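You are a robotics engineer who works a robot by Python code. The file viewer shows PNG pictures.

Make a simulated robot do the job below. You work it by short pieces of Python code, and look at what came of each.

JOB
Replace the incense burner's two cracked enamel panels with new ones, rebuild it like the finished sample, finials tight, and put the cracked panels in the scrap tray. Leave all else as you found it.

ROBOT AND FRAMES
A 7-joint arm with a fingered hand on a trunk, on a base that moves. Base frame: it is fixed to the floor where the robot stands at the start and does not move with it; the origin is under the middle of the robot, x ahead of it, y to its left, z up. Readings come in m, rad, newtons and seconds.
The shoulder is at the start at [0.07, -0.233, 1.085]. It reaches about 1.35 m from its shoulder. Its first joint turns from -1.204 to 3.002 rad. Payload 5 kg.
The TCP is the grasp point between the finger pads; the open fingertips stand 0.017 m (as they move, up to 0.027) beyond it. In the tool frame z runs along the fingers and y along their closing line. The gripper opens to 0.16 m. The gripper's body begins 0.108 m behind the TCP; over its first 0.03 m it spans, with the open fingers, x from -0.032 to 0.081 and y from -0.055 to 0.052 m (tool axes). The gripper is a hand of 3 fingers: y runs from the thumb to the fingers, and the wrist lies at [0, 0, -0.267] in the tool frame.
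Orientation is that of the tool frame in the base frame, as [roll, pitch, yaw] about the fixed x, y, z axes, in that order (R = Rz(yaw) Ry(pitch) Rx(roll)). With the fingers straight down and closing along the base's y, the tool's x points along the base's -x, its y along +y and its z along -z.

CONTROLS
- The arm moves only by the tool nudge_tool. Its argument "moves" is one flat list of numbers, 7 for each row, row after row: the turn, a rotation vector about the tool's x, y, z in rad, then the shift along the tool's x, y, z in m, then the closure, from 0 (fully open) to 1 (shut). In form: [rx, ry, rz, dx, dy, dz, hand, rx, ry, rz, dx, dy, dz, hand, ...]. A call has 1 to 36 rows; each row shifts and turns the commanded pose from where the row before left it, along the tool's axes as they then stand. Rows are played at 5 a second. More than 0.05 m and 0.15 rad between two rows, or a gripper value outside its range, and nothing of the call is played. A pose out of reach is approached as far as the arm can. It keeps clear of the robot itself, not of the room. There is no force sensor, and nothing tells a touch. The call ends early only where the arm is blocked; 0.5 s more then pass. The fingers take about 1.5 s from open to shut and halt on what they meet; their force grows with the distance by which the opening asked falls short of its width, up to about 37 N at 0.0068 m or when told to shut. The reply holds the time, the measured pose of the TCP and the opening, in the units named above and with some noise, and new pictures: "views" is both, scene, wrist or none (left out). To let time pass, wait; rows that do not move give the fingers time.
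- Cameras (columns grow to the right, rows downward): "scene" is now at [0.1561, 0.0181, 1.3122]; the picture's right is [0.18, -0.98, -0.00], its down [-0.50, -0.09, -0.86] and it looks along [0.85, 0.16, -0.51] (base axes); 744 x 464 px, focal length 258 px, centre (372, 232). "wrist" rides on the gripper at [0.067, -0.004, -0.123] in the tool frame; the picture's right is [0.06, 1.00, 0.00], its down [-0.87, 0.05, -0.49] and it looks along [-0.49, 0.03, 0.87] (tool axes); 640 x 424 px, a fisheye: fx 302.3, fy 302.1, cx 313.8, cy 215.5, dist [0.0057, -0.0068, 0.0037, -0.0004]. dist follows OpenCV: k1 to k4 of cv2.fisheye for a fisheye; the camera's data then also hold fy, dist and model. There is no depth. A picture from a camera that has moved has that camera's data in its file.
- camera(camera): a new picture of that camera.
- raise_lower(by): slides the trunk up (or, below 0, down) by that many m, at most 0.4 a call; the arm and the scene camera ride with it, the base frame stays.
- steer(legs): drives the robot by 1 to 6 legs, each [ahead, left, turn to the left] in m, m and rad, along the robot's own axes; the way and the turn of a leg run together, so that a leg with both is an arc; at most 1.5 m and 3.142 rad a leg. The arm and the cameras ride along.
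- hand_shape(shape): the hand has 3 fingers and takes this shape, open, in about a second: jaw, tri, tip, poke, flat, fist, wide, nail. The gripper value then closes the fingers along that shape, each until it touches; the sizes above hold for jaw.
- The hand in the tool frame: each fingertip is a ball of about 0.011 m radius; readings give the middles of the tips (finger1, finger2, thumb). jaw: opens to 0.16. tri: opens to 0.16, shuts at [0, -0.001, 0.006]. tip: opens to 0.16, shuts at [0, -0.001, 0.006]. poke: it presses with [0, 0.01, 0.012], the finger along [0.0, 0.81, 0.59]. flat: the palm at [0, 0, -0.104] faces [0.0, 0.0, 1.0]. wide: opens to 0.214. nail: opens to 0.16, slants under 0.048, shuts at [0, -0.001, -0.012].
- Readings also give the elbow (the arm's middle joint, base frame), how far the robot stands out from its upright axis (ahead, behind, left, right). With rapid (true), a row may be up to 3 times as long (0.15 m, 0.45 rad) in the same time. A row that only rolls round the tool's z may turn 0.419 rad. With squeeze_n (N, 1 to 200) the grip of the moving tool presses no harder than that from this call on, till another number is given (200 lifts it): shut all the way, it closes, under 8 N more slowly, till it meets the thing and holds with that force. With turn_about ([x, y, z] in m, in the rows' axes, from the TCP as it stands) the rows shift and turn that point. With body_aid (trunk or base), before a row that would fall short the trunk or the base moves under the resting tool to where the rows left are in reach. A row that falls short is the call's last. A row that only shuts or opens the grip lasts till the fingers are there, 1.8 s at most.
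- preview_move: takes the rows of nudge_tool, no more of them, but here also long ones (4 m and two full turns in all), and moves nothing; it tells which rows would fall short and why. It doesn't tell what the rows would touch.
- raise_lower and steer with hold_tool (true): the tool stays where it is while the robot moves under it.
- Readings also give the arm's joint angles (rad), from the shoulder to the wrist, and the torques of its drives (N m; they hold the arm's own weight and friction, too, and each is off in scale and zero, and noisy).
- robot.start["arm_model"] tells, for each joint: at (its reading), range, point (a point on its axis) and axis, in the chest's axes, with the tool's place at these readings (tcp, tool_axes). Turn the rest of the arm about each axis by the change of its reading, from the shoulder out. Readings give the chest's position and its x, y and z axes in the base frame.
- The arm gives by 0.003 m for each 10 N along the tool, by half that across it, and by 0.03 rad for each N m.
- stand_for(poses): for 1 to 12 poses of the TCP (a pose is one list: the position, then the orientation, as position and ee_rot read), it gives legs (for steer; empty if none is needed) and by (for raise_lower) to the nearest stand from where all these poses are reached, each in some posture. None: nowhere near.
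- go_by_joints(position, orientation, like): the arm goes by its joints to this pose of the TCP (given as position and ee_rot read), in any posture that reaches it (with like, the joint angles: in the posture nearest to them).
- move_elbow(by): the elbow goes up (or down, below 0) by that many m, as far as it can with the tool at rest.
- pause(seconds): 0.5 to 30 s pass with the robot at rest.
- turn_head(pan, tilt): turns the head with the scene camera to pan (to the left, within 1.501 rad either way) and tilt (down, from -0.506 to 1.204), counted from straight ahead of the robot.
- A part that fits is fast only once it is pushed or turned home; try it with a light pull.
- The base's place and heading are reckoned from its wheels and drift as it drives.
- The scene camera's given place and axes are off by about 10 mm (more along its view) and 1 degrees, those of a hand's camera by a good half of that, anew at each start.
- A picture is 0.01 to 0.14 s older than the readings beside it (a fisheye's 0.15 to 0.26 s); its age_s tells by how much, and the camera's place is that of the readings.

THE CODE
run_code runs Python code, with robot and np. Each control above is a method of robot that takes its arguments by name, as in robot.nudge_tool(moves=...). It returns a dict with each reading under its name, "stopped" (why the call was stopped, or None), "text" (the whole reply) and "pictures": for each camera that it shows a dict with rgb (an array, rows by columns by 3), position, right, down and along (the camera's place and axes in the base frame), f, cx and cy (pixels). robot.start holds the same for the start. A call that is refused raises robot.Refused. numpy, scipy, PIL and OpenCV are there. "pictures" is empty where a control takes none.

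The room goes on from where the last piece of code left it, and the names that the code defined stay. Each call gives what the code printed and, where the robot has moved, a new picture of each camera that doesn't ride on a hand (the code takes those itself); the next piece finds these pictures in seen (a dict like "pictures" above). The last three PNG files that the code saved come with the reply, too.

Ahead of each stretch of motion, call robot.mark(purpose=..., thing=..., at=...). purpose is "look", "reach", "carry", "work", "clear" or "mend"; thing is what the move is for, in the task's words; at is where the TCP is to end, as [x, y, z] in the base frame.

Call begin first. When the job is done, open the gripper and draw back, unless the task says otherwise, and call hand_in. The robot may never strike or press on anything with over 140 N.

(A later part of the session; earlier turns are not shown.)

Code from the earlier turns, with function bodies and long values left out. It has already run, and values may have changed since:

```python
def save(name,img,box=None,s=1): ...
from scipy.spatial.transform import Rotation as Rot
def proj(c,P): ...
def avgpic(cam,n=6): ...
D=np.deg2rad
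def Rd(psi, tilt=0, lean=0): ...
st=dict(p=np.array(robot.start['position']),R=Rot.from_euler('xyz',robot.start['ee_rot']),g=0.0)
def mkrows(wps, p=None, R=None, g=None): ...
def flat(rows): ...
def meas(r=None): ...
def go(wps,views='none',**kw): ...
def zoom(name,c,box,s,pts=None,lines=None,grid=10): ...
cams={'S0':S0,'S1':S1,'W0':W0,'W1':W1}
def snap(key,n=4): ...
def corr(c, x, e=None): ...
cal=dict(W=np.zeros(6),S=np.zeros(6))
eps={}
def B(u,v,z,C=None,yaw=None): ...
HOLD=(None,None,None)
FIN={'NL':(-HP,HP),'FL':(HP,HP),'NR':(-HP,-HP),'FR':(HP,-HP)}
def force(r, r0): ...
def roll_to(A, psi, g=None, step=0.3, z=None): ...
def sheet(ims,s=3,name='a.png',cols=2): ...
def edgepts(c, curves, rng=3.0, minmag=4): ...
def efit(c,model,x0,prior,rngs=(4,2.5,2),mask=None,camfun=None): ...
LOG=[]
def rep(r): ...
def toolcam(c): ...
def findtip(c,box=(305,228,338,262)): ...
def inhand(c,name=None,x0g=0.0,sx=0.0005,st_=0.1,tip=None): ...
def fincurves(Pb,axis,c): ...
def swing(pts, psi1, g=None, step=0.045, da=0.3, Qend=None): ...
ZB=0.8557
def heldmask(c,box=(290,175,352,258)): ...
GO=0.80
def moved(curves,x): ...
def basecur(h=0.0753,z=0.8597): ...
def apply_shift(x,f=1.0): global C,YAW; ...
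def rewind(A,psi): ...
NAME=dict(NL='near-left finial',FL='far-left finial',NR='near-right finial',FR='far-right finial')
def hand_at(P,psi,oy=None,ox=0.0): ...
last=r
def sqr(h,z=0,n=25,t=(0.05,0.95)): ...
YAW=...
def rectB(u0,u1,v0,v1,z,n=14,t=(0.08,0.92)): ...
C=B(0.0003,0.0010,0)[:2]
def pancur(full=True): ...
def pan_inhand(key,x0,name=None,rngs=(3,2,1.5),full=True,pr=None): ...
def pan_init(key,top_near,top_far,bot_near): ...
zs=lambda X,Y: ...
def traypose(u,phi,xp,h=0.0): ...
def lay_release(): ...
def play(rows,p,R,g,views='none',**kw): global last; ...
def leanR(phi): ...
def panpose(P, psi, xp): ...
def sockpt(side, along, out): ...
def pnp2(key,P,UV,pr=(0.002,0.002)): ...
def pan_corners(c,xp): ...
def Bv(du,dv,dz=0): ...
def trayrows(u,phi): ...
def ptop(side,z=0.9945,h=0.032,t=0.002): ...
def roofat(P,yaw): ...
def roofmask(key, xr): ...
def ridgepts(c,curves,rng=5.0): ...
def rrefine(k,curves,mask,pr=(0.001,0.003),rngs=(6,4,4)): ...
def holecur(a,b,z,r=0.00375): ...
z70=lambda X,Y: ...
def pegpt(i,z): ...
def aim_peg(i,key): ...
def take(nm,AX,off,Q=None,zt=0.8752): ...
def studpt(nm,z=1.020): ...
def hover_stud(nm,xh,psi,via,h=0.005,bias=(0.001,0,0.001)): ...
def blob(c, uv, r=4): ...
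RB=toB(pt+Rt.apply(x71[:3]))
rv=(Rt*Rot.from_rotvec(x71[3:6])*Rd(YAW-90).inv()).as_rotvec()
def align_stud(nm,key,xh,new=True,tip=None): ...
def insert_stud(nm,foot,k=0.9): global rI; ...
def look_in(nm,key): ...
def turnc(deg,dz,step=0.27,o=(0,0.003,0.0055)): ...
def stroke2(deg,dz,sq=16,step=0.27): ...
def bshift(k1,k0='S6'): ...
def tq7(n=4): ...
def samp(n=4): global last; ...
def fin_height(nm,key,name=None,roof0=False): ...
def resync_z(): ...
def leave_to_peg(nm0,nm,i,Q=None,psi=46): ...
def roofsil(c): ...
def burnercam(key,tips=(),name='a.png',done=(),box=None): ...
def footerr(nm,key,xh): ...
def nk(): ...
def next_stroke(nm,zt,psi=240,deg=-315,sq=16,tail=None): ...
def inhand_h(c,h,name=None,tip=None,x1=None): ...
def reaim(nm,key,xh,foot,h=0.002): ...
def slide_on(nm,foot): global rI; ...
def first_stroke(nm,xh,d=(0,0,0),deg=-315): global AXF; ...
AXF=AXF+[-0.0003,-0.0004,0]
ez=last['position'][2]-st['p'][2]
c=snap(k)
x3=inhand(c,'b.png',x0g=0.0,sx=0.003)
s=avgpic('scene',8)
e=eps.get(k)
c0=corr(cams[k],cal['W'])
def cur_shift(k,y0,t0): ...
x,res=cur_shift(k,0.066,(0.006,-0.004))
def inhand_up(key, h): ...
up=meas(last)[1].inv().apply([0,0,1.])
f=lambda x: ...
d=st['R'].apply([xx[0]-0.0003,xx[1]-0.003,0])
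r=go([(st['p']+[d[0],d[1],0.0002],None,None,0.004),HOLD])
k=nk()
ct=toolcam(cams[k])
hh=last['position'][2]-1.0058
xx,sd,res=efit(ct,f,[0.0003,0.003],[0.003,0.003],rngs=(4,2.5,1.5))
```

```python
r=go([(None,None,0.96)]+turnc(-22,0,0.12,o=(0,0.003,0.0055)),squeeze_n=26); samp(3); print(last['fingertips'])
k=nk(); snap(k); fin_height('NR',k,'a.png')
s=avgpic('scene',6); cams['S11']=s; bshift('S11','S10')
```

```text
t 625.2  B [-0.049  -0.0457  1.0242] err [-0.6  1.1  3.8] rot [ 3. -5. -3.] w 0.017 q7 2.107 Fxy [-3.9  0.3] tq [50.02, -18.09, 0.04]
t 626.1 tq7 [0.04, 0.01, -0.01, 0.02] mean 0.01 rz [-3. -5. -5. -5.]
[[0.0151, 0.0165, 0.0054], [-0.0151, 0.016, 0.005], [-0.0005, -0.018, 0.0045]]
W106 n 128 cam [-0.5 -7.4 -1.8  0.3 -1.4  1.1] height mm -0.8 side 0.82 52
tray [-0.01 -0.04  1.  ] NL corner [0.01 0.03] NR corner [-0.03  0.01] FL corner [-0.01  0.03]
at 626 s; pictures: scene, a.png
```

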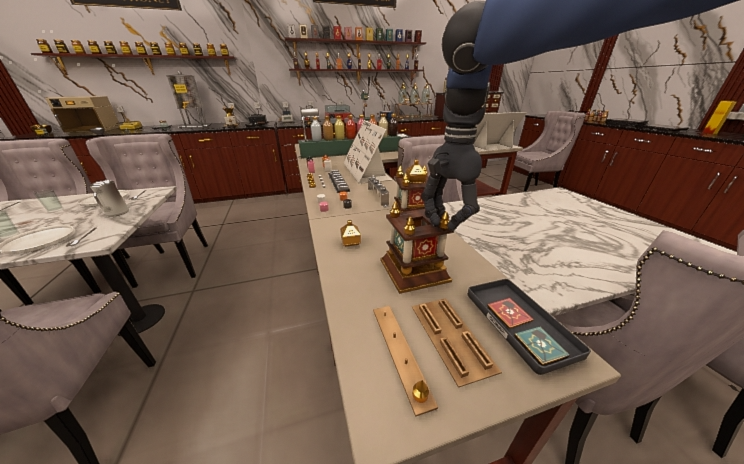

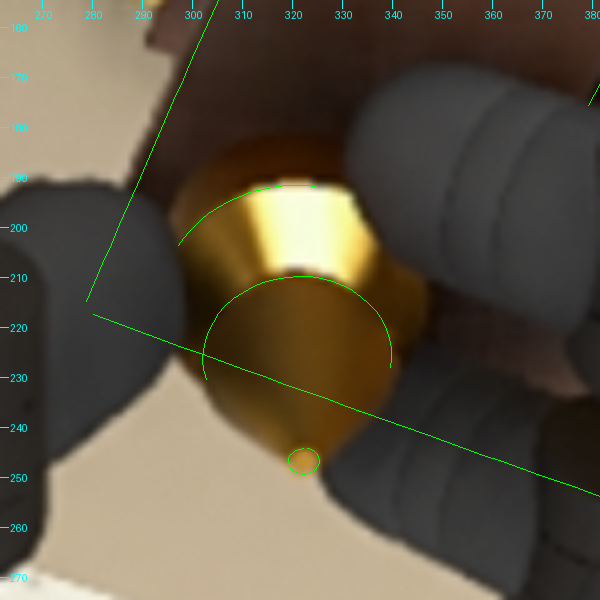

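```python
r=go(turnc(-20,0,0.12,o=(0,0.003,0.0055))); t=samp(2); print(last['fingertips'])
if t<0.2:
    r=go(turnc(-20,0,0.12,o=(0,0.003,0.0055))); t=samp(2); print(last['fingertips'])
k=nk(); snap(k); fin_height('NR',k,'a.png')
```

```text
t 627.3  B [-0.0517 -0.0453  1.0233] err [-2.5 -0.6  2.9] rot [ 6. -2. -2.] w 0.0167 q7 2.443 Fxy [-4.2  1.8] tq [49.55, -18.85, -0.06]
t 627.9 tq7 [-0.06, -0.06, 0.02] mean -0.03 rz [-2. -2. -2.]
[[0.0151, 0.0165, 0.0054], [-0.0151, 0.016, 0.005], [-0.0005, -0.018, 0.0045]]
t 629.1  B [-0.0505 -0.0431  1.024 ] err [-2.2  0.9  3.6] rot [ 3. -1. -5.] w 0.0166 q7 2.803 Fxy [-4.6  0.6] tq [49.53, -18.59, 0.03]
t 629.6 tq7 [0.03, 0.0, 0.04] mean 0.02 rz [-5. -7. -5.]
[[0.0151, 0.0165, 0.0054], [-0.0151, 0.016, 0.005], [-0.0005, -0.018, 0.0045]]
W107 n 161 cam [-2.6 -1.2 -3.4  1.2  0.7  1.2] height mm -0.38 side 0.79 61
at 630 s; pictures: scene, a.png
```

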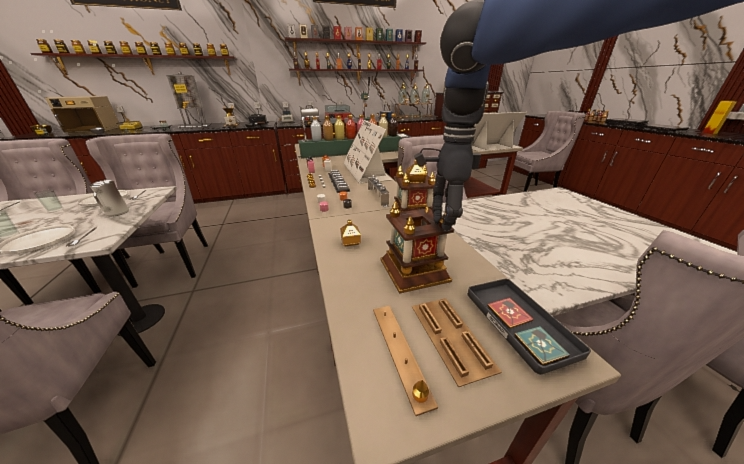

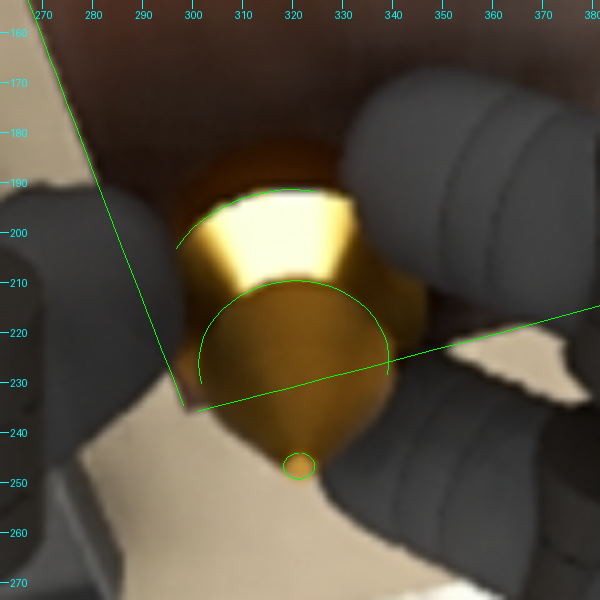

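```python
AXF=st['p']+st['R'].apply([0,0.003,0.0055])+[-0.0007,0.0002,0]
OY=0.003
ez=0.0045
r=rewind([AXF[0],AXF[1],1.0252-ez],90); dz=np.clip(1.0252-r['position'][2],-0.002,0.002)
r=go(([(st['p']+[0,0,dz],None,None)] if abs(dz)>0.0008 else [])+[(None,None,0.96)],squeeze_n=22)
for i in range(4):
    r=go(turnc(-40,-0.0001,0.14,o=(0,0.003,0.0055))); t=samp(2); print(last['fingertips'])
    if t>0.13: break
k=nk(); snap(k); fin_height('NR',k,'a.png')
```

```text
t 632.7  B [-0.0448 -0.0458  1.0253] err [-1.1  0.6  4.6] rot [ 3. -6.  2.] w 0.0331 q7 -0.04 Fxy [-0.5  0.8] tq [42.97, -17.95, -0.18]
t 634.0  B [-0.0445 -0.0458  1.0248] err [-0.9  0.8  4.1] rot [ 5. -6. -7.] w 0.0115 q7 -0.035 Fxy [2.7 0.8] tq [45.33, -17.77, -0.02]
t 635.7  B [-0.0456 -0.0482  1.0246] err [-0. -0.  4.] rot [ 7. -8. -0.] w 0.0111 q7 0.536 Fxy [0.1 0.8] tq [47.36, -17.23, 0.03]
t 636.5 tq7 [0.03, 0.12, 0.04] mean 0.06 rz [-0. -0. -0.]
[[0.0157, 0.0131, 0.005], [-0.0153, 0.0133, 0.0058], [0.0008, -0.0165, 0.0035]]
t 638.0  B [-0.0482 -0.0472  1.0232] err [-1.   0.7  2.7] rot [ 6. -2.  3.] w 0.0106 q7 1.196 Fxy [-4.7  0.2] tq [52.26, -21.45, -0.07]
t 638.6 tq7 [-0.07, 0.16, 0.17] mean 0.09 rz [3. 1. 1.]
[[0.0157, 0.0131, 0.005], [-0.0153, 0.0133, 0.0058], [0.0008, -0.0165, 0.0035]]
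t 640.3  B [-0.0501 -0.0451  1.0234] err [-1.6  1.4  3. ] rot [ 1. -6.  1.] w 0.0103 q7 1.894 Fxy [-4.7  1.9] tq [52.26, -21.45, 0.22]
t 640.8 tq7 [0.22, 0.28, 0.29] mean 0.26 rz [1. 2. 2.]
[[0.0151, 0.0118, 0.0051], [-0.0153, 0.0133, 0.0058], [0.0008, -0.0165, 0.0035]]
W108 n 122 cam [-5.2 -8.2 -3.8 -0.9 -0.5  1.9] height mm -1.62 side 0.47 42
at 641 s; pictures: scene, a.png
```

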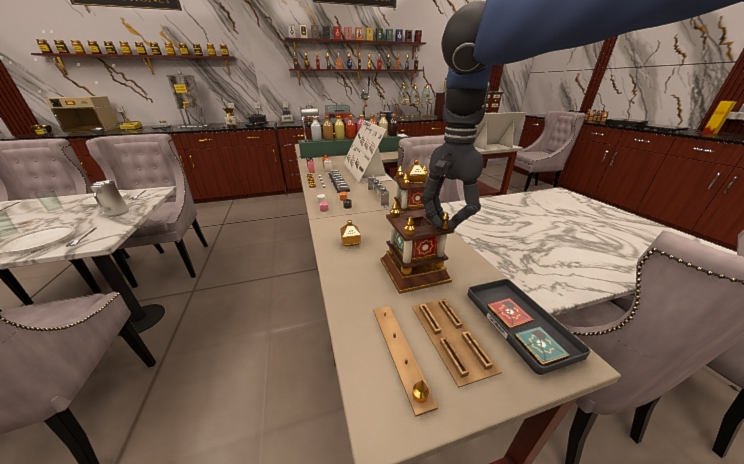

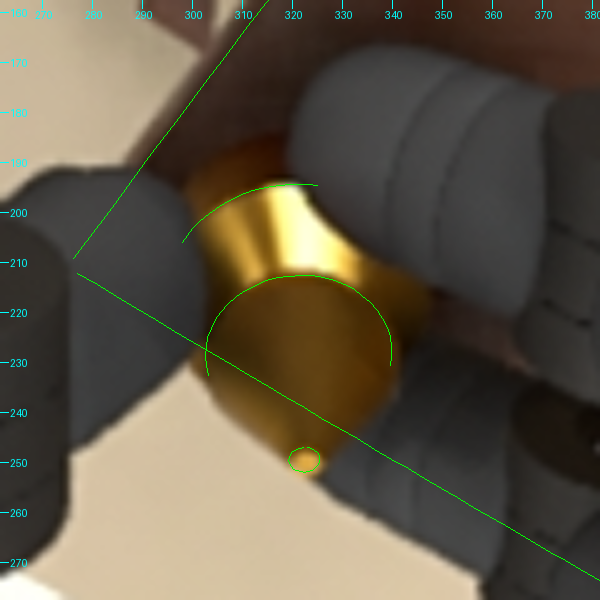

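```python
r=go([HOLD]+turnc(-13,0.0003,0.12,o=(0,0.003,0.0055)),squeeze_n=27); samp(3); print(last['fingertips'])
k=nk(); snap(k); fin_height('NR',k,'a.png')
s=avgpic('scene',6); cams['S12']=s; bshift('S12','S10')
for L in LOG:
    if 270<L[3]['t']<300: print(L[3]['t'],L[3]['position'],L[3]['ee_rot'],L[3]['joint angles'],L[3]['chest position'][2])
```

```text
t 642.1  B [-0.051  -0.0436  1.025 ] err [-2.6  1.8  4.3] rot [ 9. -4.  5.] w 0.0103 q7 2.119 Fxy [-5.1  6.1] tq [52.17, -21.33, 0.27]
t 643.0 tq7 [0.27, 0.4, 0.3, 0.15] mean 0.28 rz [5. 5. 5. 5.]
[[0.0151, 0.0118, 0.0051], [-0.0153, 0.0133, 0.0058], [0.0008, -0.0165, 0.0035]]
W109 n 122 cam [ 1.4 -3.7 -4.4  0.7  0.6 -0.6] height mm -1.39 side 0.17 42
tray [-0.11  0.14  0.99] NL corner [ 0.11 -0.07] NR corner [ 0.2  -0.04] FL corner [0.15 0.02]
275.1 [0.7975, -0.0035, 1.0272] [3.141, 0.0, 1.742] [2.204, 0.26, -1.934, 1.511, -1.436, 0.614, 2.58] 1.0843
281.0 [0.798, -0.0013, 1.0285] [3.139, 0.0, 0.964] [2.443, 0.14, -2.34, 1.59, -0.948, 0.843, -2.726] 1.0842
285.6 [0.7976, -0.0049, 1.0289] [3.141, 0.0, 1.739] [2.211, 0.26, -1.944, 1.515, -1.428, 0.62, 2.587] 1.0846
291.3 [0.7979, -0.0018, 1.0309] [-3.139, 0.004, 0.959] [2.443, 0.136, -2.34, 1.585, -0.951, 0.853, -2.726] 1.0847
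292.2 [0.7982, -0.0014, 1.034] [-3.138, 0.002, 0.954] [2.447, 0.134, -2.34, 1.58, -0.955, 0.859, -2.726] 1.0847
293.6 [0.7986, -0.0017, 1.0654] [-3.139, 0.002, 0.954] [2.478, 0.124, -2.349, 1.552, -0.974, 0.908, -2.752] 1.0847
299.4 [0.4014, -0.0087, 0.8924] [3.111, -0.002, -2.341] [2.904, -0.059, -2.524, 2.512, -0.068, 0.407, 1.36] 1.0839
at 643 s; pictures: scene, a.png
```

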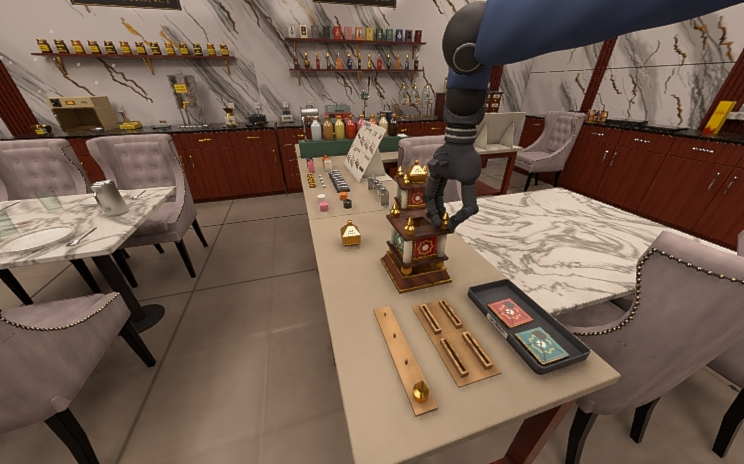

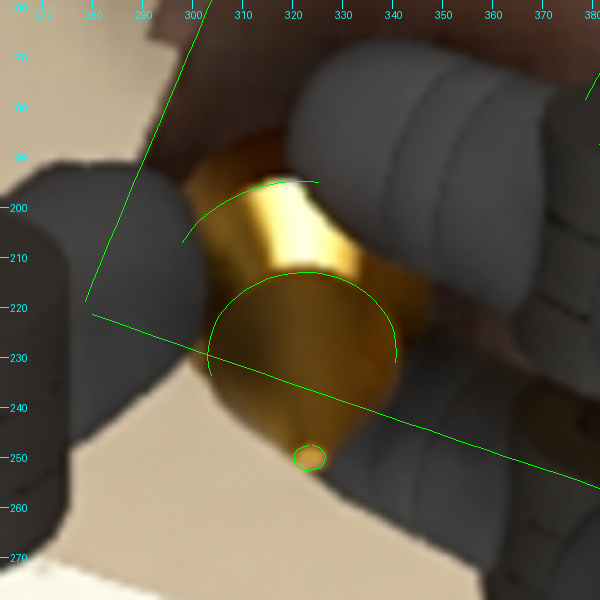

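```python
OY=0.003
robot.mark(purpose='clear',thing=NAME['NR'],at=list(st['p']+[0,0,0.05]))
r=go([(None,None,GO)])
st['p']=st['p']+[-0.001,0.0005,0.004]
robot.mark(purpose='reach',thing=NAME['FR'],at=list(pegpt(1,0.8755)))
p0=st['p'].copy(); p1=p0+[0,0,0.042]; T=hand_at(pegpt(1,1.072),46)
first=[(p0+[0,0,0.012],None,None,0.015),(p1,None,None,0.03)]; st['p']=p1
w=swing([p1+[-0.003,0,0.03],(p1+T)/2+[0,0,0.025],T],46,g=0.77,step=0.04,da=0.14); st['p']=p0
w=first+w
rows=mkrows(w)[0]; pr_=robot.preview_move(moves=flat(rows[:36]))['text']; print(len(rows),pr_[:200])
assert 'every row is in reach' in pr_
r=go(w); print(r['joint angles'],r['elbow'],r['stands out'])
s=avgpic('scene',4); cams['S13']=s
```

```text
t 644.4  B [-0.0493 -0.0464  1.0258] err [0.2 0.2 5.1] rot [ 6. -7. -4.] w 0.0331 q7 2.122 Fxy [0.7 0. ] tq [48.61, -15.26, -0.14]
18 every row is in reach
fingertips at the last pose, as now bent (base frame): [[0.371, -0.003, 1.064], [0.392, 0.019, 1.064], [0.421, -0.03, 1.067]]
t 648.5  B [-0.313   0.1376  1.0703] err [-0.4  1.1 -1.7] rot [ 7. -8. -3.] w 0.0341 q7 1.286 Fxy [-0.2  0.7] tq [23.7, -18.64, -0.02]
[2.674, 0.447, -1.834, 2.381, -0.925, 0.822, 1.286] [0.3153, -0.4445, 1.5461] [0.469, 0.28, 0.28, 0.536]
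at 648 s; pictures: scene
```

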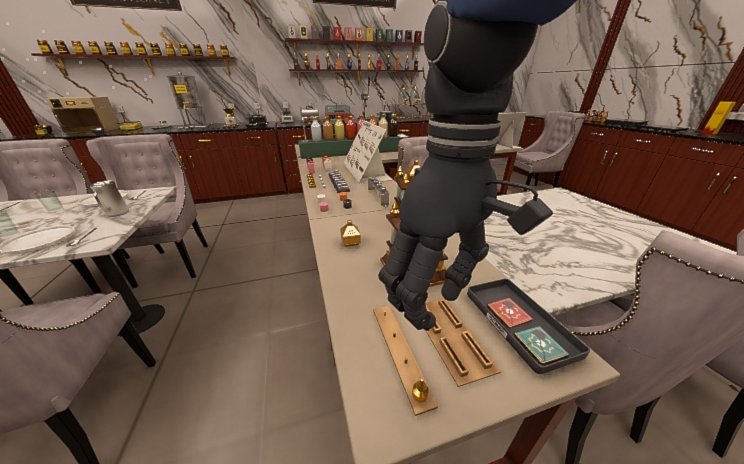

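```python
def trunk(by):
    global last
    z0=last['chest position'][2]; r=robot.raise_lower(by=by); last=r
    st['p']=st['p']+[0,0,by]; print('chest moved',r['chest position'][2]-z0,r['stopped']); rep(r); return r
r=trunk(-0.145)
r=go([HOLD])
k=nk(); snap(k); AX,off=aim_peg(1,k); save('b.png',cams[k]['rgb'],s=2)
```

```text
chest moved -0.14400000000000002 None
t 650.9  B [-0.3127  0.137   0.9261] err [ 0.1  0.7 -0.9] rot [ 9. -7. -5.] w 0.0341 q7 1.283 Fxy [-0.1 -0.5] tq [25.5, -18.5, 0.0]
t 651.2  B [-0.3133  0.137   0.9257] err [-0.4  0.4 -1.3] rot [ 9. -7. -5.] w 0.0341 q7 1.285 Fxy [ 0.  -0.7] tq [25.24, -18.58, 0.04]
finial shift [-1.1  0.5] 0.26 hand-cmd [-1.   0.9 -0.7]
at 651 s; pictures: scene, a.png, b.png
```

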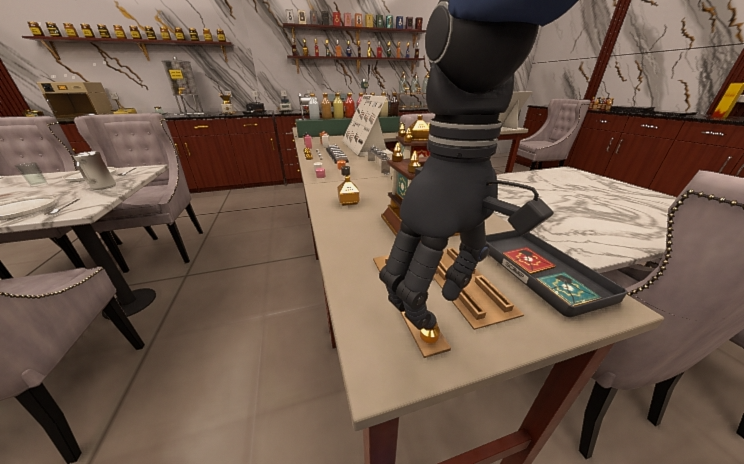

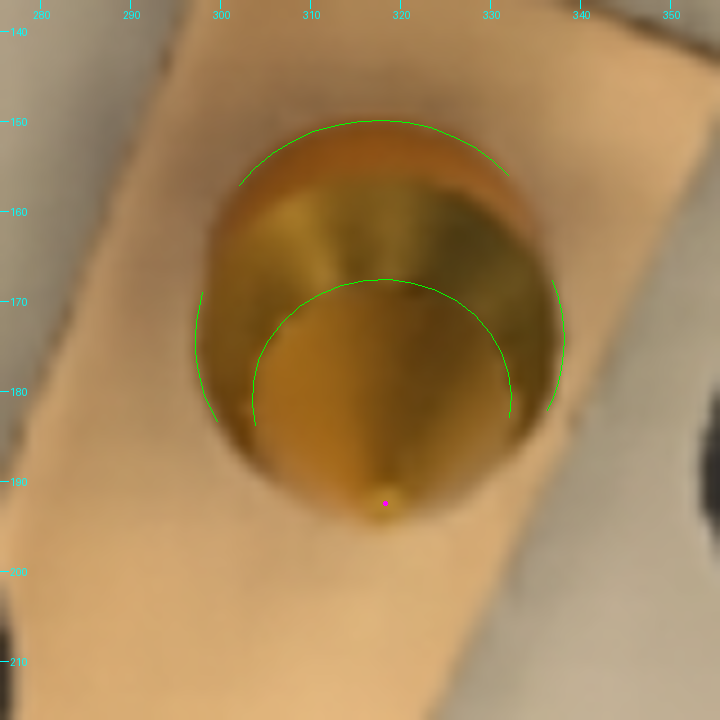

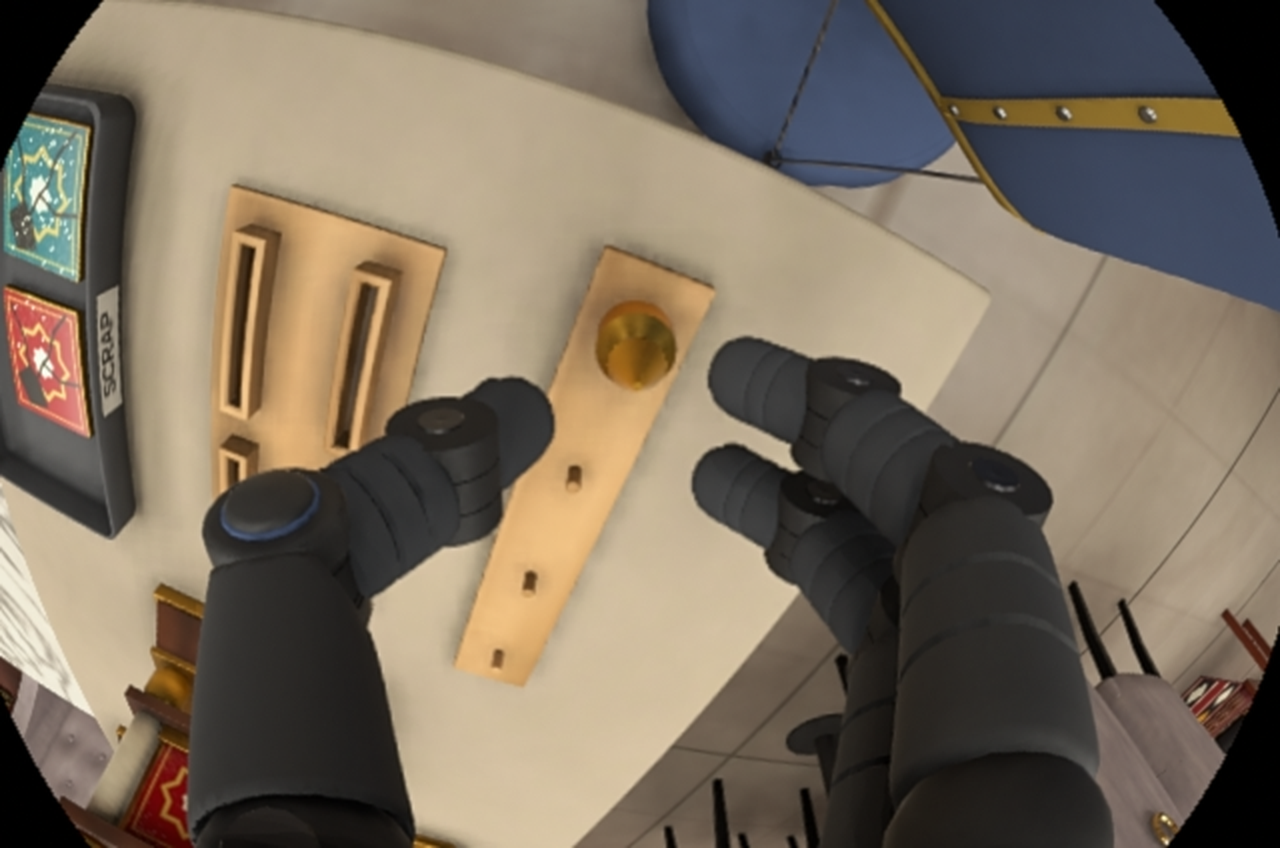

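```python
def take(nm,AX,off,zt=0.8752):
    global HG
    Q=Rd(46)
    T=AX+[0,0,zt-off[2]-0.0006]-Q.apply([-0.0003,OY,0])
    r=go([(T+[0,0,0.012],Q,GO-0.02,0.019),(T,None,GO-0.02,0.006)])
    r=go([(None,None,1.0)],squeeze_n=16); r0=r; HG=r['position'][2]-0.0055-ZB; print(r['joint angles'])
    robot.mark(purpose='carry',thing=NAME[nm],at=list(B(*FIN[nm],1.03)))
    r=go([(st['p']+[0,0,0.004],None,None,0.002),(st['p']+[0,0,0.016],None,None,0.006),(st['p']+[0,0,0.04],None,None,0.012)]); print(force(r,r0).round(1))
take('FR',AX,off,zt=0.8752)
k=nk(); c=snap(k); save('b.png',c['rgb'],box=(280,165,360,265),s=8)
r=trunk(0.145)
k=nk(); c=snap(k); x2=inhand(c,'a.png',x0g=-0.0003); print((x2*1000).round(1),HG)
```

```text
t 652.7  B [-0.3136  0.1376  0.8751] err [-0.7  1.4 -0.2] rot [ 8. -4. -5.] w 0.0337 q7 1.33 Fxy [ 0.1 -0.4] tq [26.95, -15.58, 0.0]
t 654.3  B [-0.314   0.1374  0.8746] err [-0.9  1.1 -0.7] rot [ 8. -7. -5.] w 0.0146 q7 1.332 Fxy [ 1.6 -2.5] tq [27.46, -16.74, -0.03]
[2.606, 0.426, -1.855, 2.438, -0.899, 0.707, 1.332]
t 656.0  B [-0.3135  0.1363  0.9137] err [ 0.1  0.3 -1.6] rot [10. -6. -5.] w 0.0152 q7 1.297 Fxy [-0.1  0.5] tq [25.94, -19.22, -0.19]
[-2.6  2.7 -3.5]
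chest moved 0.14239999999999997 None
t 658.2  B [-0.3134  0.1361  1.0575] err [ 0.2  0.2 -2.8] rot [10. -6. -5.] w 0.0142 q7 1.297 Fxy [ 0.6 -0.4] tq [26.39, -19.18, 0.06]
[ -0.3   3.2  11.5 -13.7  76.3] 0.013400000000000079
at 658 s; pictures: scene, b.png, a.png
```

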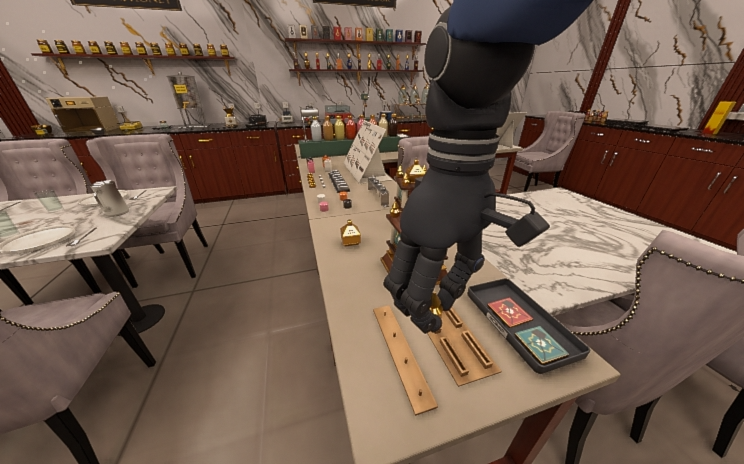

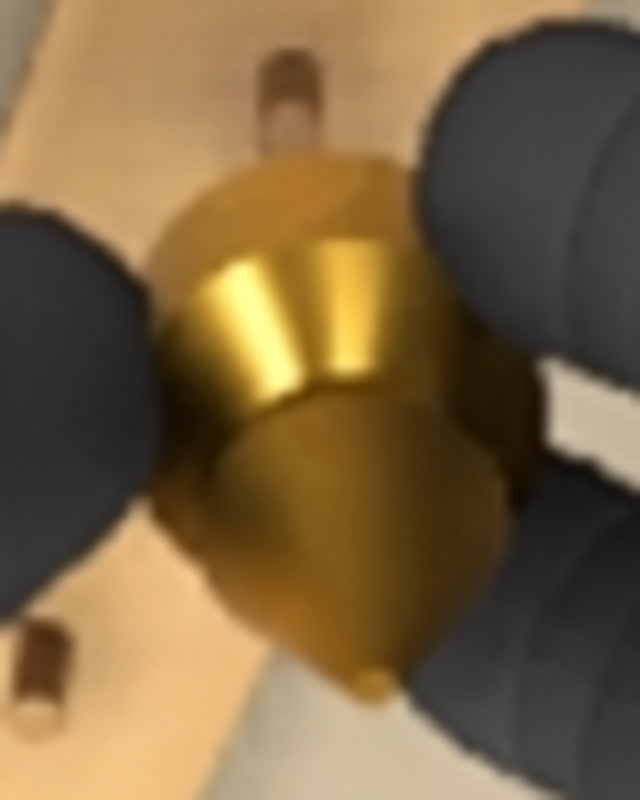

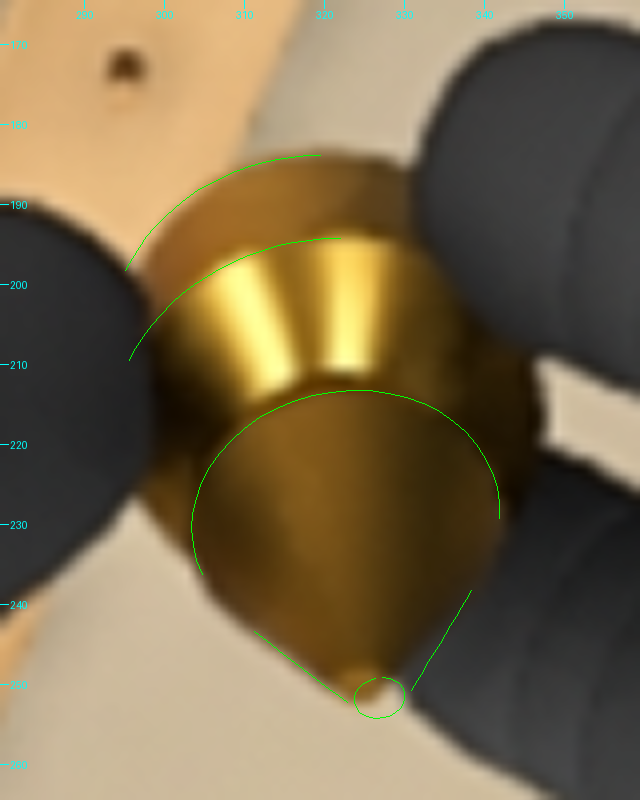

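```python
xh=inhand_h(cams[k],0.0128,'c.png',tip=(324.3,250.0),x1=np.array([-0.0003,0.003,0.0128,-0.015,0.04]))
st['p']=st['p']+[0,0,-0.0025]
r=hover_stud('FR',xh,238,[B(-0.2,0.05,1.115),B(-0.03,-0.04,1.12)],bias=(-0.0005,-0.0005,0.001))
k=nk(); c=snap(k,6); xh=inhand_h(c,0.0128,'b.png',x1=xh); burnercam(k,done=['FL','NL','NR']); foot=footerr('FR',k,xh)
```

```text
inhand [-0.9  3.7 12.8 -3.6 30.7]
t 662.5  B [ 0.0458 -0.0446  1.0445] err [ 1.5 -2.1  2.3] rot [ 6. -9. -6.] w 0.0141 q7 -2.77 Fxy [-0.1  0.1] tq [51.3, -20.11, -0.04]
inhand [-0.9  3.8 12.8 -6.1 17.6]
cam [ 0.7 -2.  -1.5  2.4 -1.   2. ] curves [(8, 0.0), (42, -0.1), (30, 0.0), 0, (2, -0.2), (16, 0.3), (14, -0.0), (4, 0.2), (2, 0.4), (30, 0.2), (2, 0.7), 0] tips 
foot-stud mm [ 4.1 -2.3  8.2] axis [ -23.   -1. 1000.]
at 663 s; pictures: scene, c.png, b.png, a.png
```

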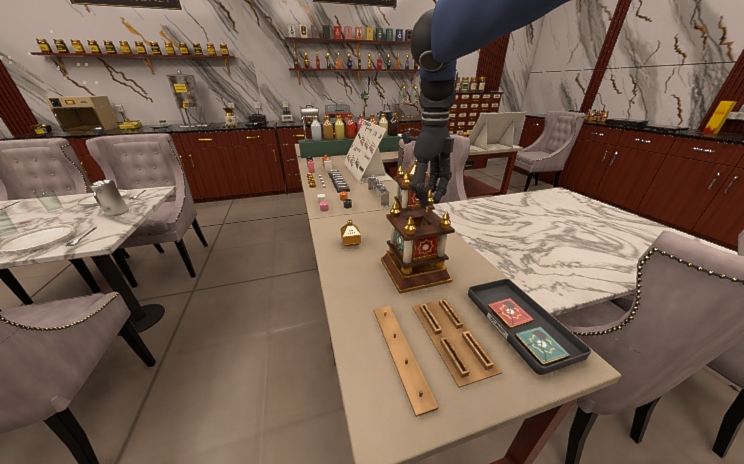

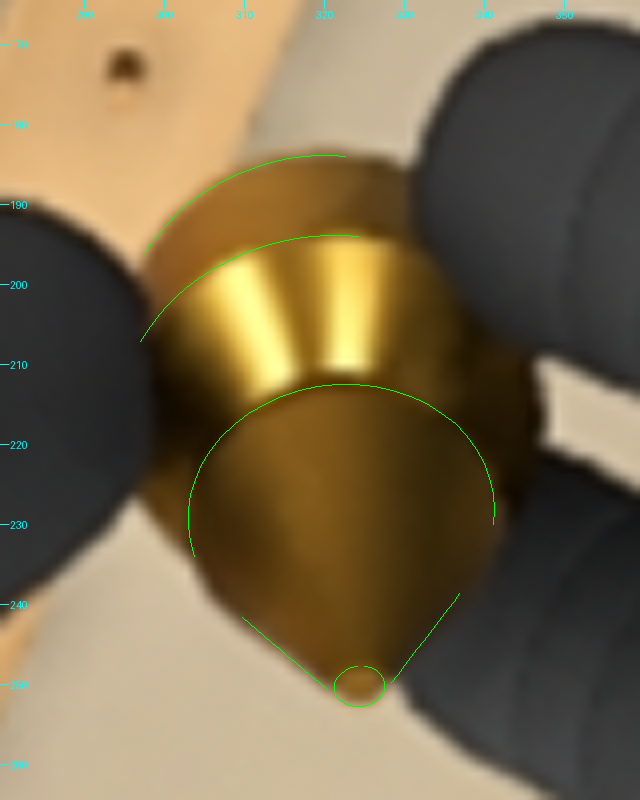

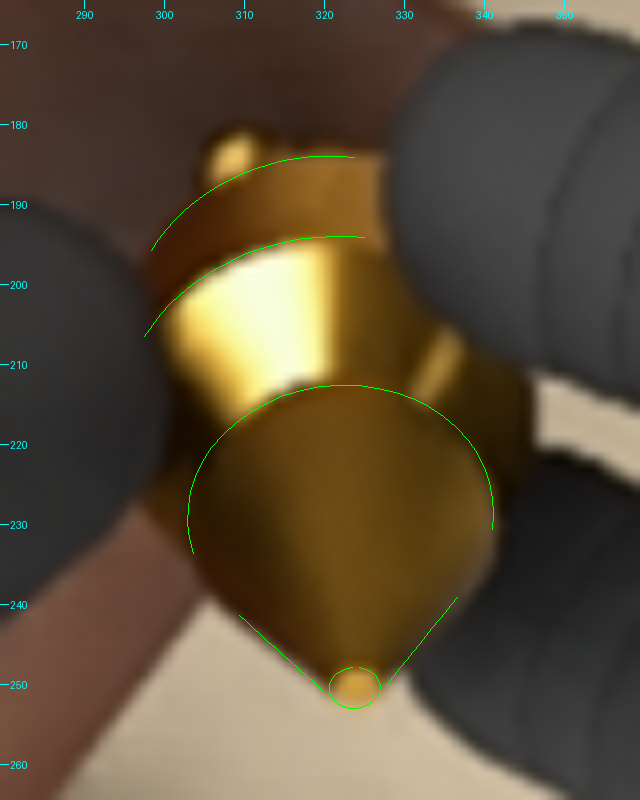

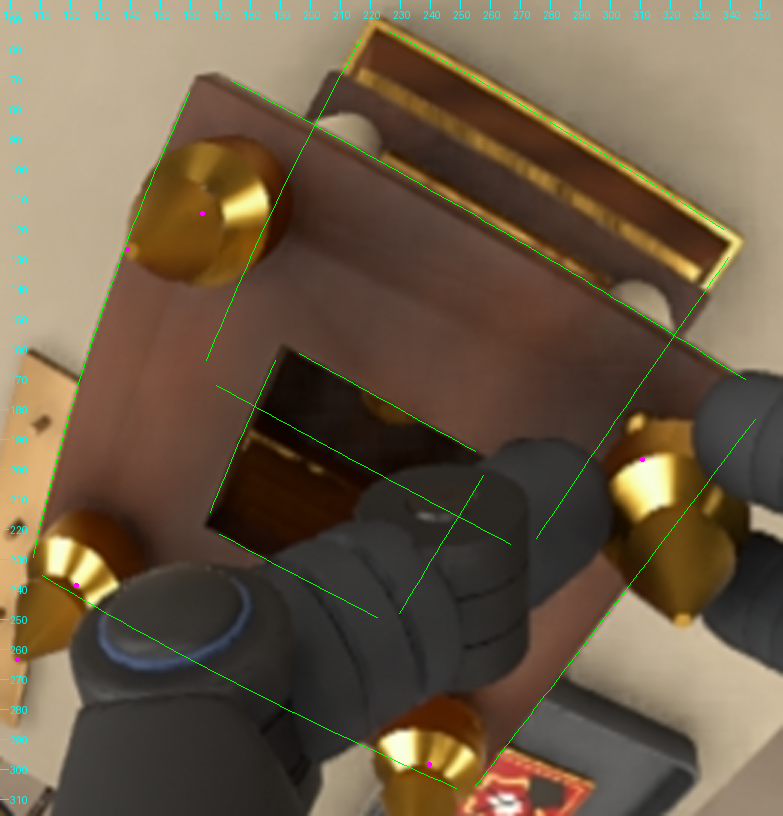

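```python
r=reaim('FR',k,xh,foot)
k=nk(); c=snap(k,6); xh=inhand_h(c,0.0128,'b.png',x1=xh); burnercam(k,done=['FL','NL','NR']); foot=footerr('FR',k,xh)
```

```text
t 663.6  B [ 0.0445 -0.039   1.0398] err [ 1.2 -1.1  3.8] rot [ 6. -8. -5.] w 0.0141 q7 -2.765 Fxy [-0.5  0.7] tq [49.99, -20.5, 0.02]
inhand [-0.9  3.8 12.8 -6.8 20.2]
cam [ 0.3 -2.9 -1.6  3.  -0.   1.1] curves [(11, 0.1), (32, -0.2), (30, -0.0), (1, 0.8), 0, (14, 0.3), (9, 0.1), (2, 0.3), (2, 0.3), (30, 0.1), (2, 0.8), 0] tips 
foot-stud mm [-0.3  1.1  2.7] axis [  -6.   -1. 1000.]
at 664 s; pictures: scene, b.png, a.png
```

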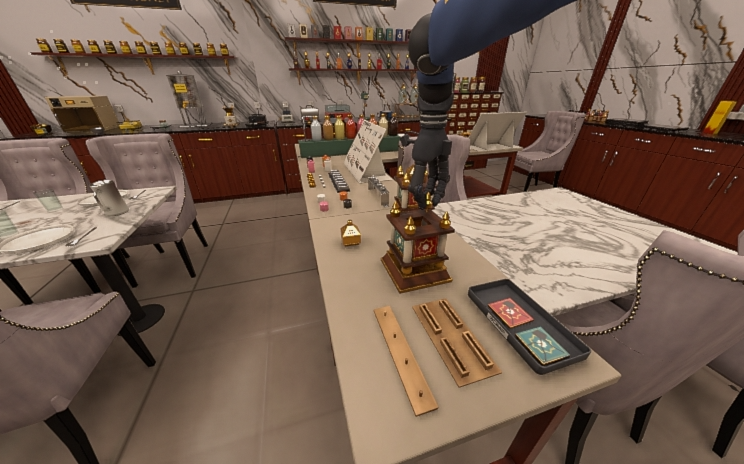

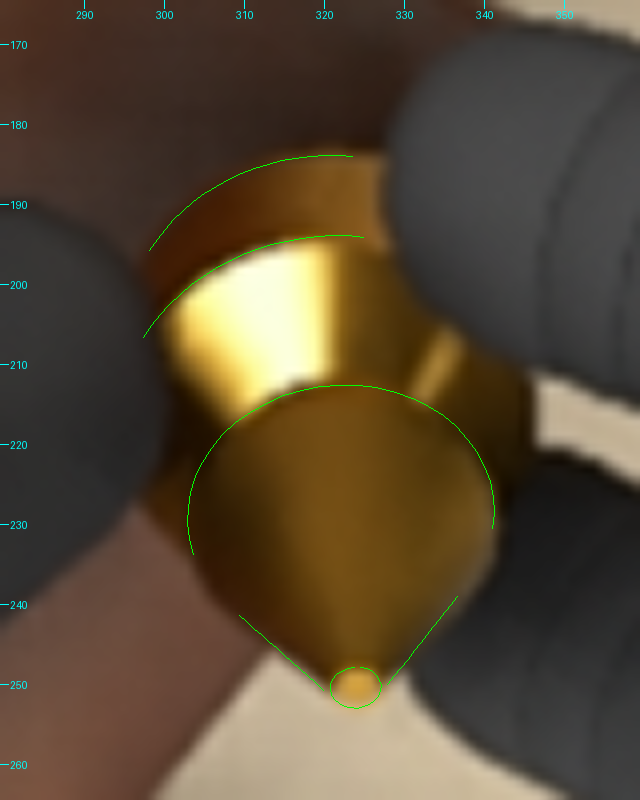

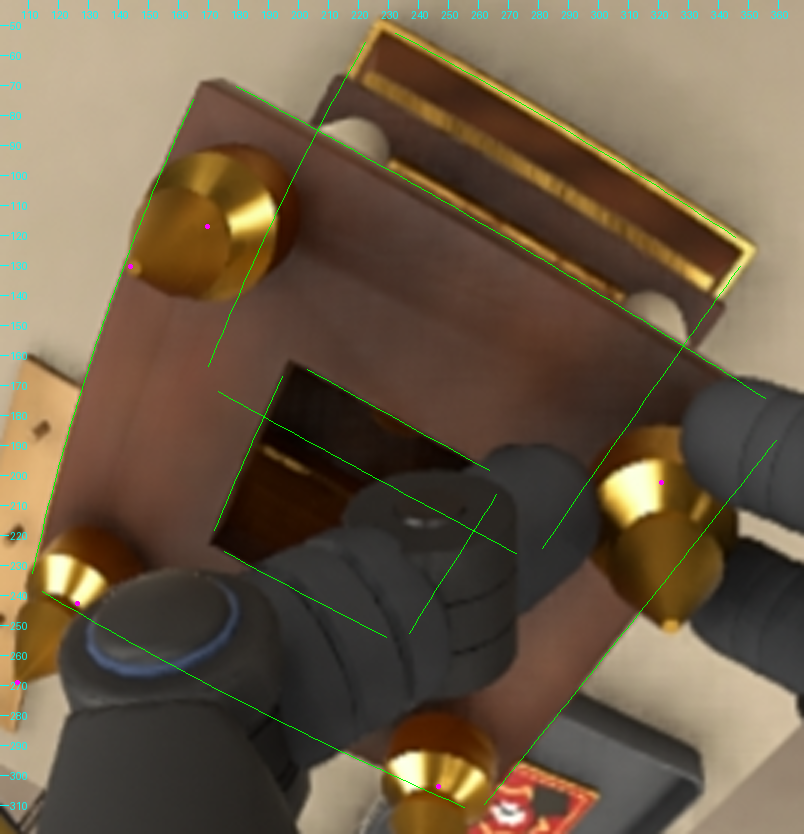

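```python
ok=slide_on('FR',foot)
k=nk(); c=snap(k); x3=inhand_h(c,0.0128,'b.png',x1=xh); burnercam(k,done=['FL','NL','NR'],name=None); footerr('FR',k,x3)
```

```text
t 665.1  B [ 0.0453 -0.0398  1.0307] err [ 1.6 -1.2  2.3] rot [  2. -12.  -6.] w 0.0142 q7 -2.759 Fxy [ 0.1 -2.7] tq [50.19, -19.28, 0.02]
[ 0.9 -2.6  0.7] dz -0.0091 asked -0.0077
t 666.2  B [ 0.0451 -0.0377  1.0292] err [0.4 0.5 7.2] rot [  4. -13.  -6.] w 0.0151 q7 -2.756 Fxy [ 1.3 -3.4] tq [44.91, -15.13, 0.0]
[ 2.  -3.5 10.6]
inhand [-1.4  4.6 12.8 11.4 16.7]
cam [ 0.7 -2.1 -1.4  2.5  0.2  2.1] curves [(16, 0.0), (23, -0.2), (30, 0.1), (4, 0.6), 0, (12, 0.3), (11, -0.1), (1, 0.1), (2, 0.3), (30, 0.2), (2, 0.7), 0] tips 
foot-stud mm [ 0.6  0.2 -7.5] axis [  -0.   15. 1000.]
at 666 s; pictures: scene, b.png
```

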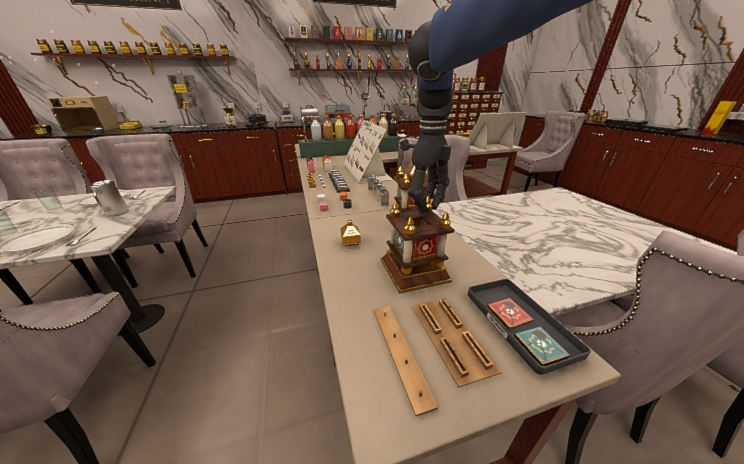

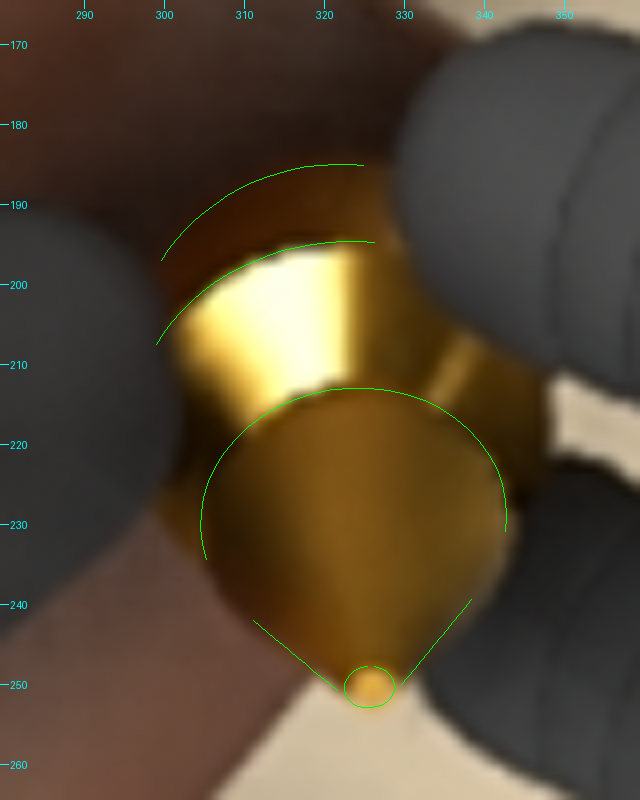

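```python
r=go([(st['p']+[0.0004,-0.0012,0.0015],None,None,0.0012),HOLD]); print(force(r,rI).round(1))
k=nk(); c=snap(k); x3=inhand_h(c,0.0128,'b.png',x1=x3); burnercam(k,done=['FL','NL','NR'],name=None); footerr('FR',k,x3); fin_height('FR',k,'a.png')
for kk,nm in (('W78','FL'),('W88','NL'),('W98','NR')): fin_height(nm,kk) if False else None
```

```text
t 666.9  B [ 0.045  -0.038   1.0294] err [0.1 1.4 5.9] rot [  4. -13.  -4.] w 0.0151 q7 -2.758 Fxy [-0.3  1.5] tq [47.81, -16.97, 0.05]
[0.4 1.5 6.7]
inhand [-1.3  4.5 12.8  8.3 20.8]
cam [ 0.7 -2.9 -2.   2.5  0.2  1.7] curves [(15, -0.0), (22, -0.2), (29, 0.0), (5, 0.6), 0, (12, 0.2), (14, -0.1), (1, 0.0), (2, 0.3), (30, 0.1), (2, 0.7), 0] tips 
foot-stud mm [ 0.7  0.1 -7.7] axis [   2.   10. 1000.]
W116 n 90 cam [ -0.6 -12.5 -11.3  -1.4   0.5  -3. ] height mm 4.17 side -0.54 22
at 667 s; pictures: scene, b.png, a.png
```

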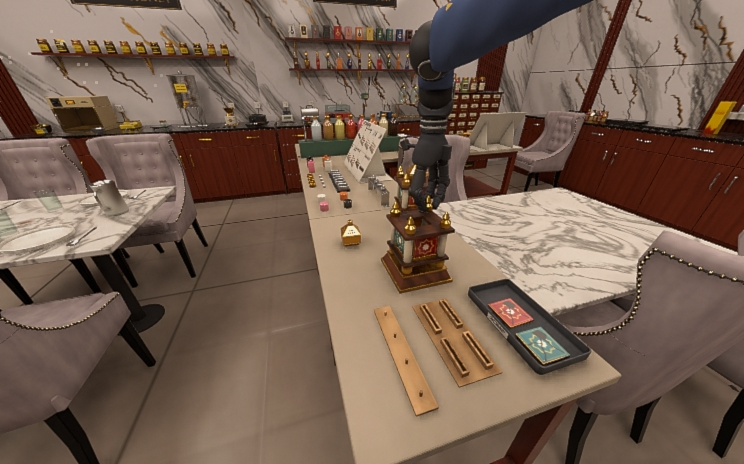

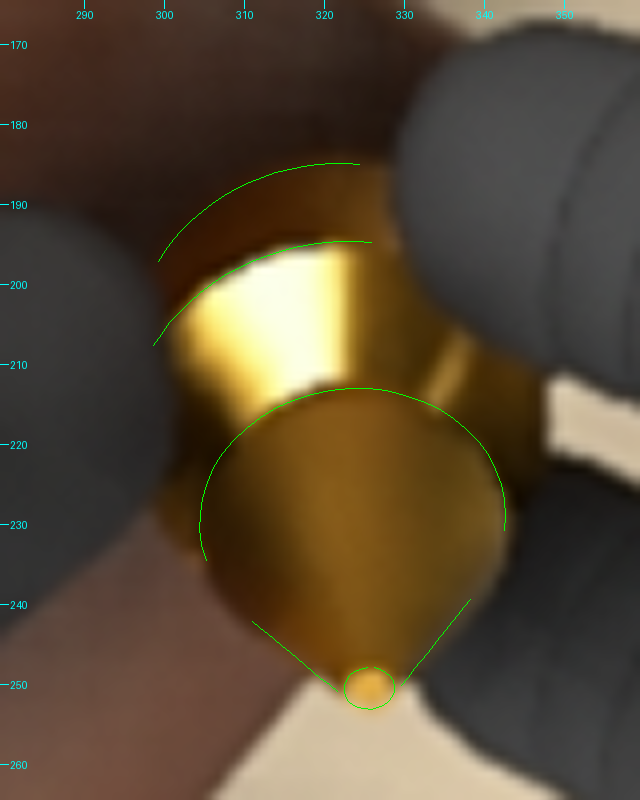

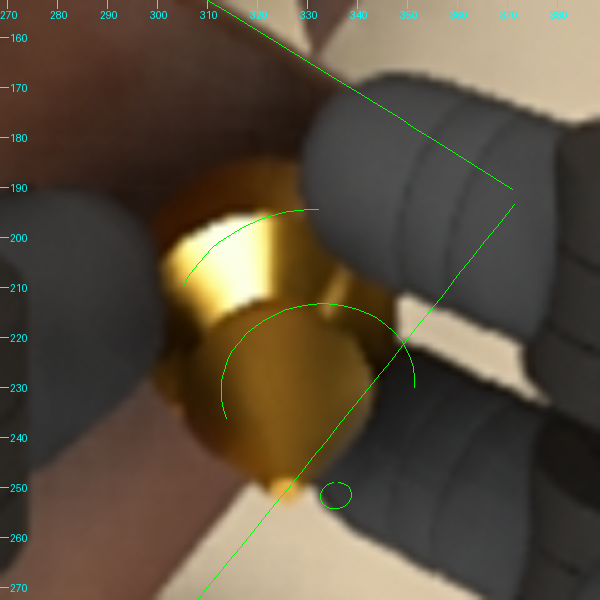

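```python
def fin_height(nm,key,name=None):
    c0=corr(cams[key],cal['W']); hm=heldmask(c0); best=None; cur=roofsil(c0)
    def inl(cc,cur,hm,t=0.5): return sum(int((ok&hm(u)&(np.linalg.norm(proj(cc,L)-u,axis=1)<t)).sum()) for L,(u,_,ok) in zip(cur,edgepts(cc,cur,2.0)))
    for y0 in (-0.025,0,0.025,0.05):
        e,sd,res=efit(c0,lambda x:cur,np.array([0,0,y0,0.002,0,0.001]),[0.0015,0.0015,0.05,0.003,0.003,0.001],mask=hm,camfun=lambda x:corr(c0,np.zeros(6),x),rngs=(5,3,2,1.5))
        cc=corr(c0,np.zeros(6),e); n=inl(cc,cur,hm)
        if best is None or n>best[0]: best=(n,e,cc)
    n,e,c=best; v=(c['position']-studpt(nm))*[1,1,0]; v/=np.linalg.norm(v); t=np.array([-v[1],v[0],0])
    f=lambda x: fincurves(studpt(nm,RB[2])+t*x[1]+[0,0,x[0]],np.array([0,0,1.]),c)[1:4]
    bb=None
    for h0 in (-0.002,0,0.002,0.004,0.006,0.008):
        x,sd,res=efit(c,f,[h0,0],[0.01,0.002],rngs=(3,2,1.5)); m=inl(c,f(x),lambda u:np.ones(len(u),bool),0.8)
        if bb is None or m>bb[1]: bb=(x,m)
    x,m=bb
    print(key,'n',n,'cam',(e*1000).round(1),'height mm',round(x[0]*1000,2),'side',round(x[1]*1000,2),m)
    if name:
        uv=proj(c,studpt(nm,1.025))[0].round().astype(int); zoom(name,c,(uv[0]-60,uv[1]-65,uv[0]+60,uv[1]+55),5,lines=f(x)+cur)
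    return x[0]
fin_height('FR',k,'b.png')
x3[0]=-0.0008; x3[1]=0.0042
h1=first_stroke('FR',x3,d=(0,0.0002,0),deg=-315); print(last['fingertips'])
```

```text
W116 n 114 cam [-0.1  2.  -4.3  2.4 -0.   1.3] height mm 5.51 side -0.53 53
t 672.0  B [ 0.0415 -0.0426  1.0284] err [ 0.1 -1.5  5.6] rot [ 4. -3. -5.] w 0.015 q7 2.608 Fxy [-0.3 -0.9] tq [52.31, -15.12, 0.0]
W117 n 160 cam [-0.3  1.9  3.8  1.   0.1 -0.2] height mm 3.2 side 0.2 63
[[0.0147, 0.0164, 0.0048], [-0.0149, 0.0186, 0.0049], [-0.0004, -0.0179, 0.0053]]
at 672 s; pictures: scene, b.png, a.png
```

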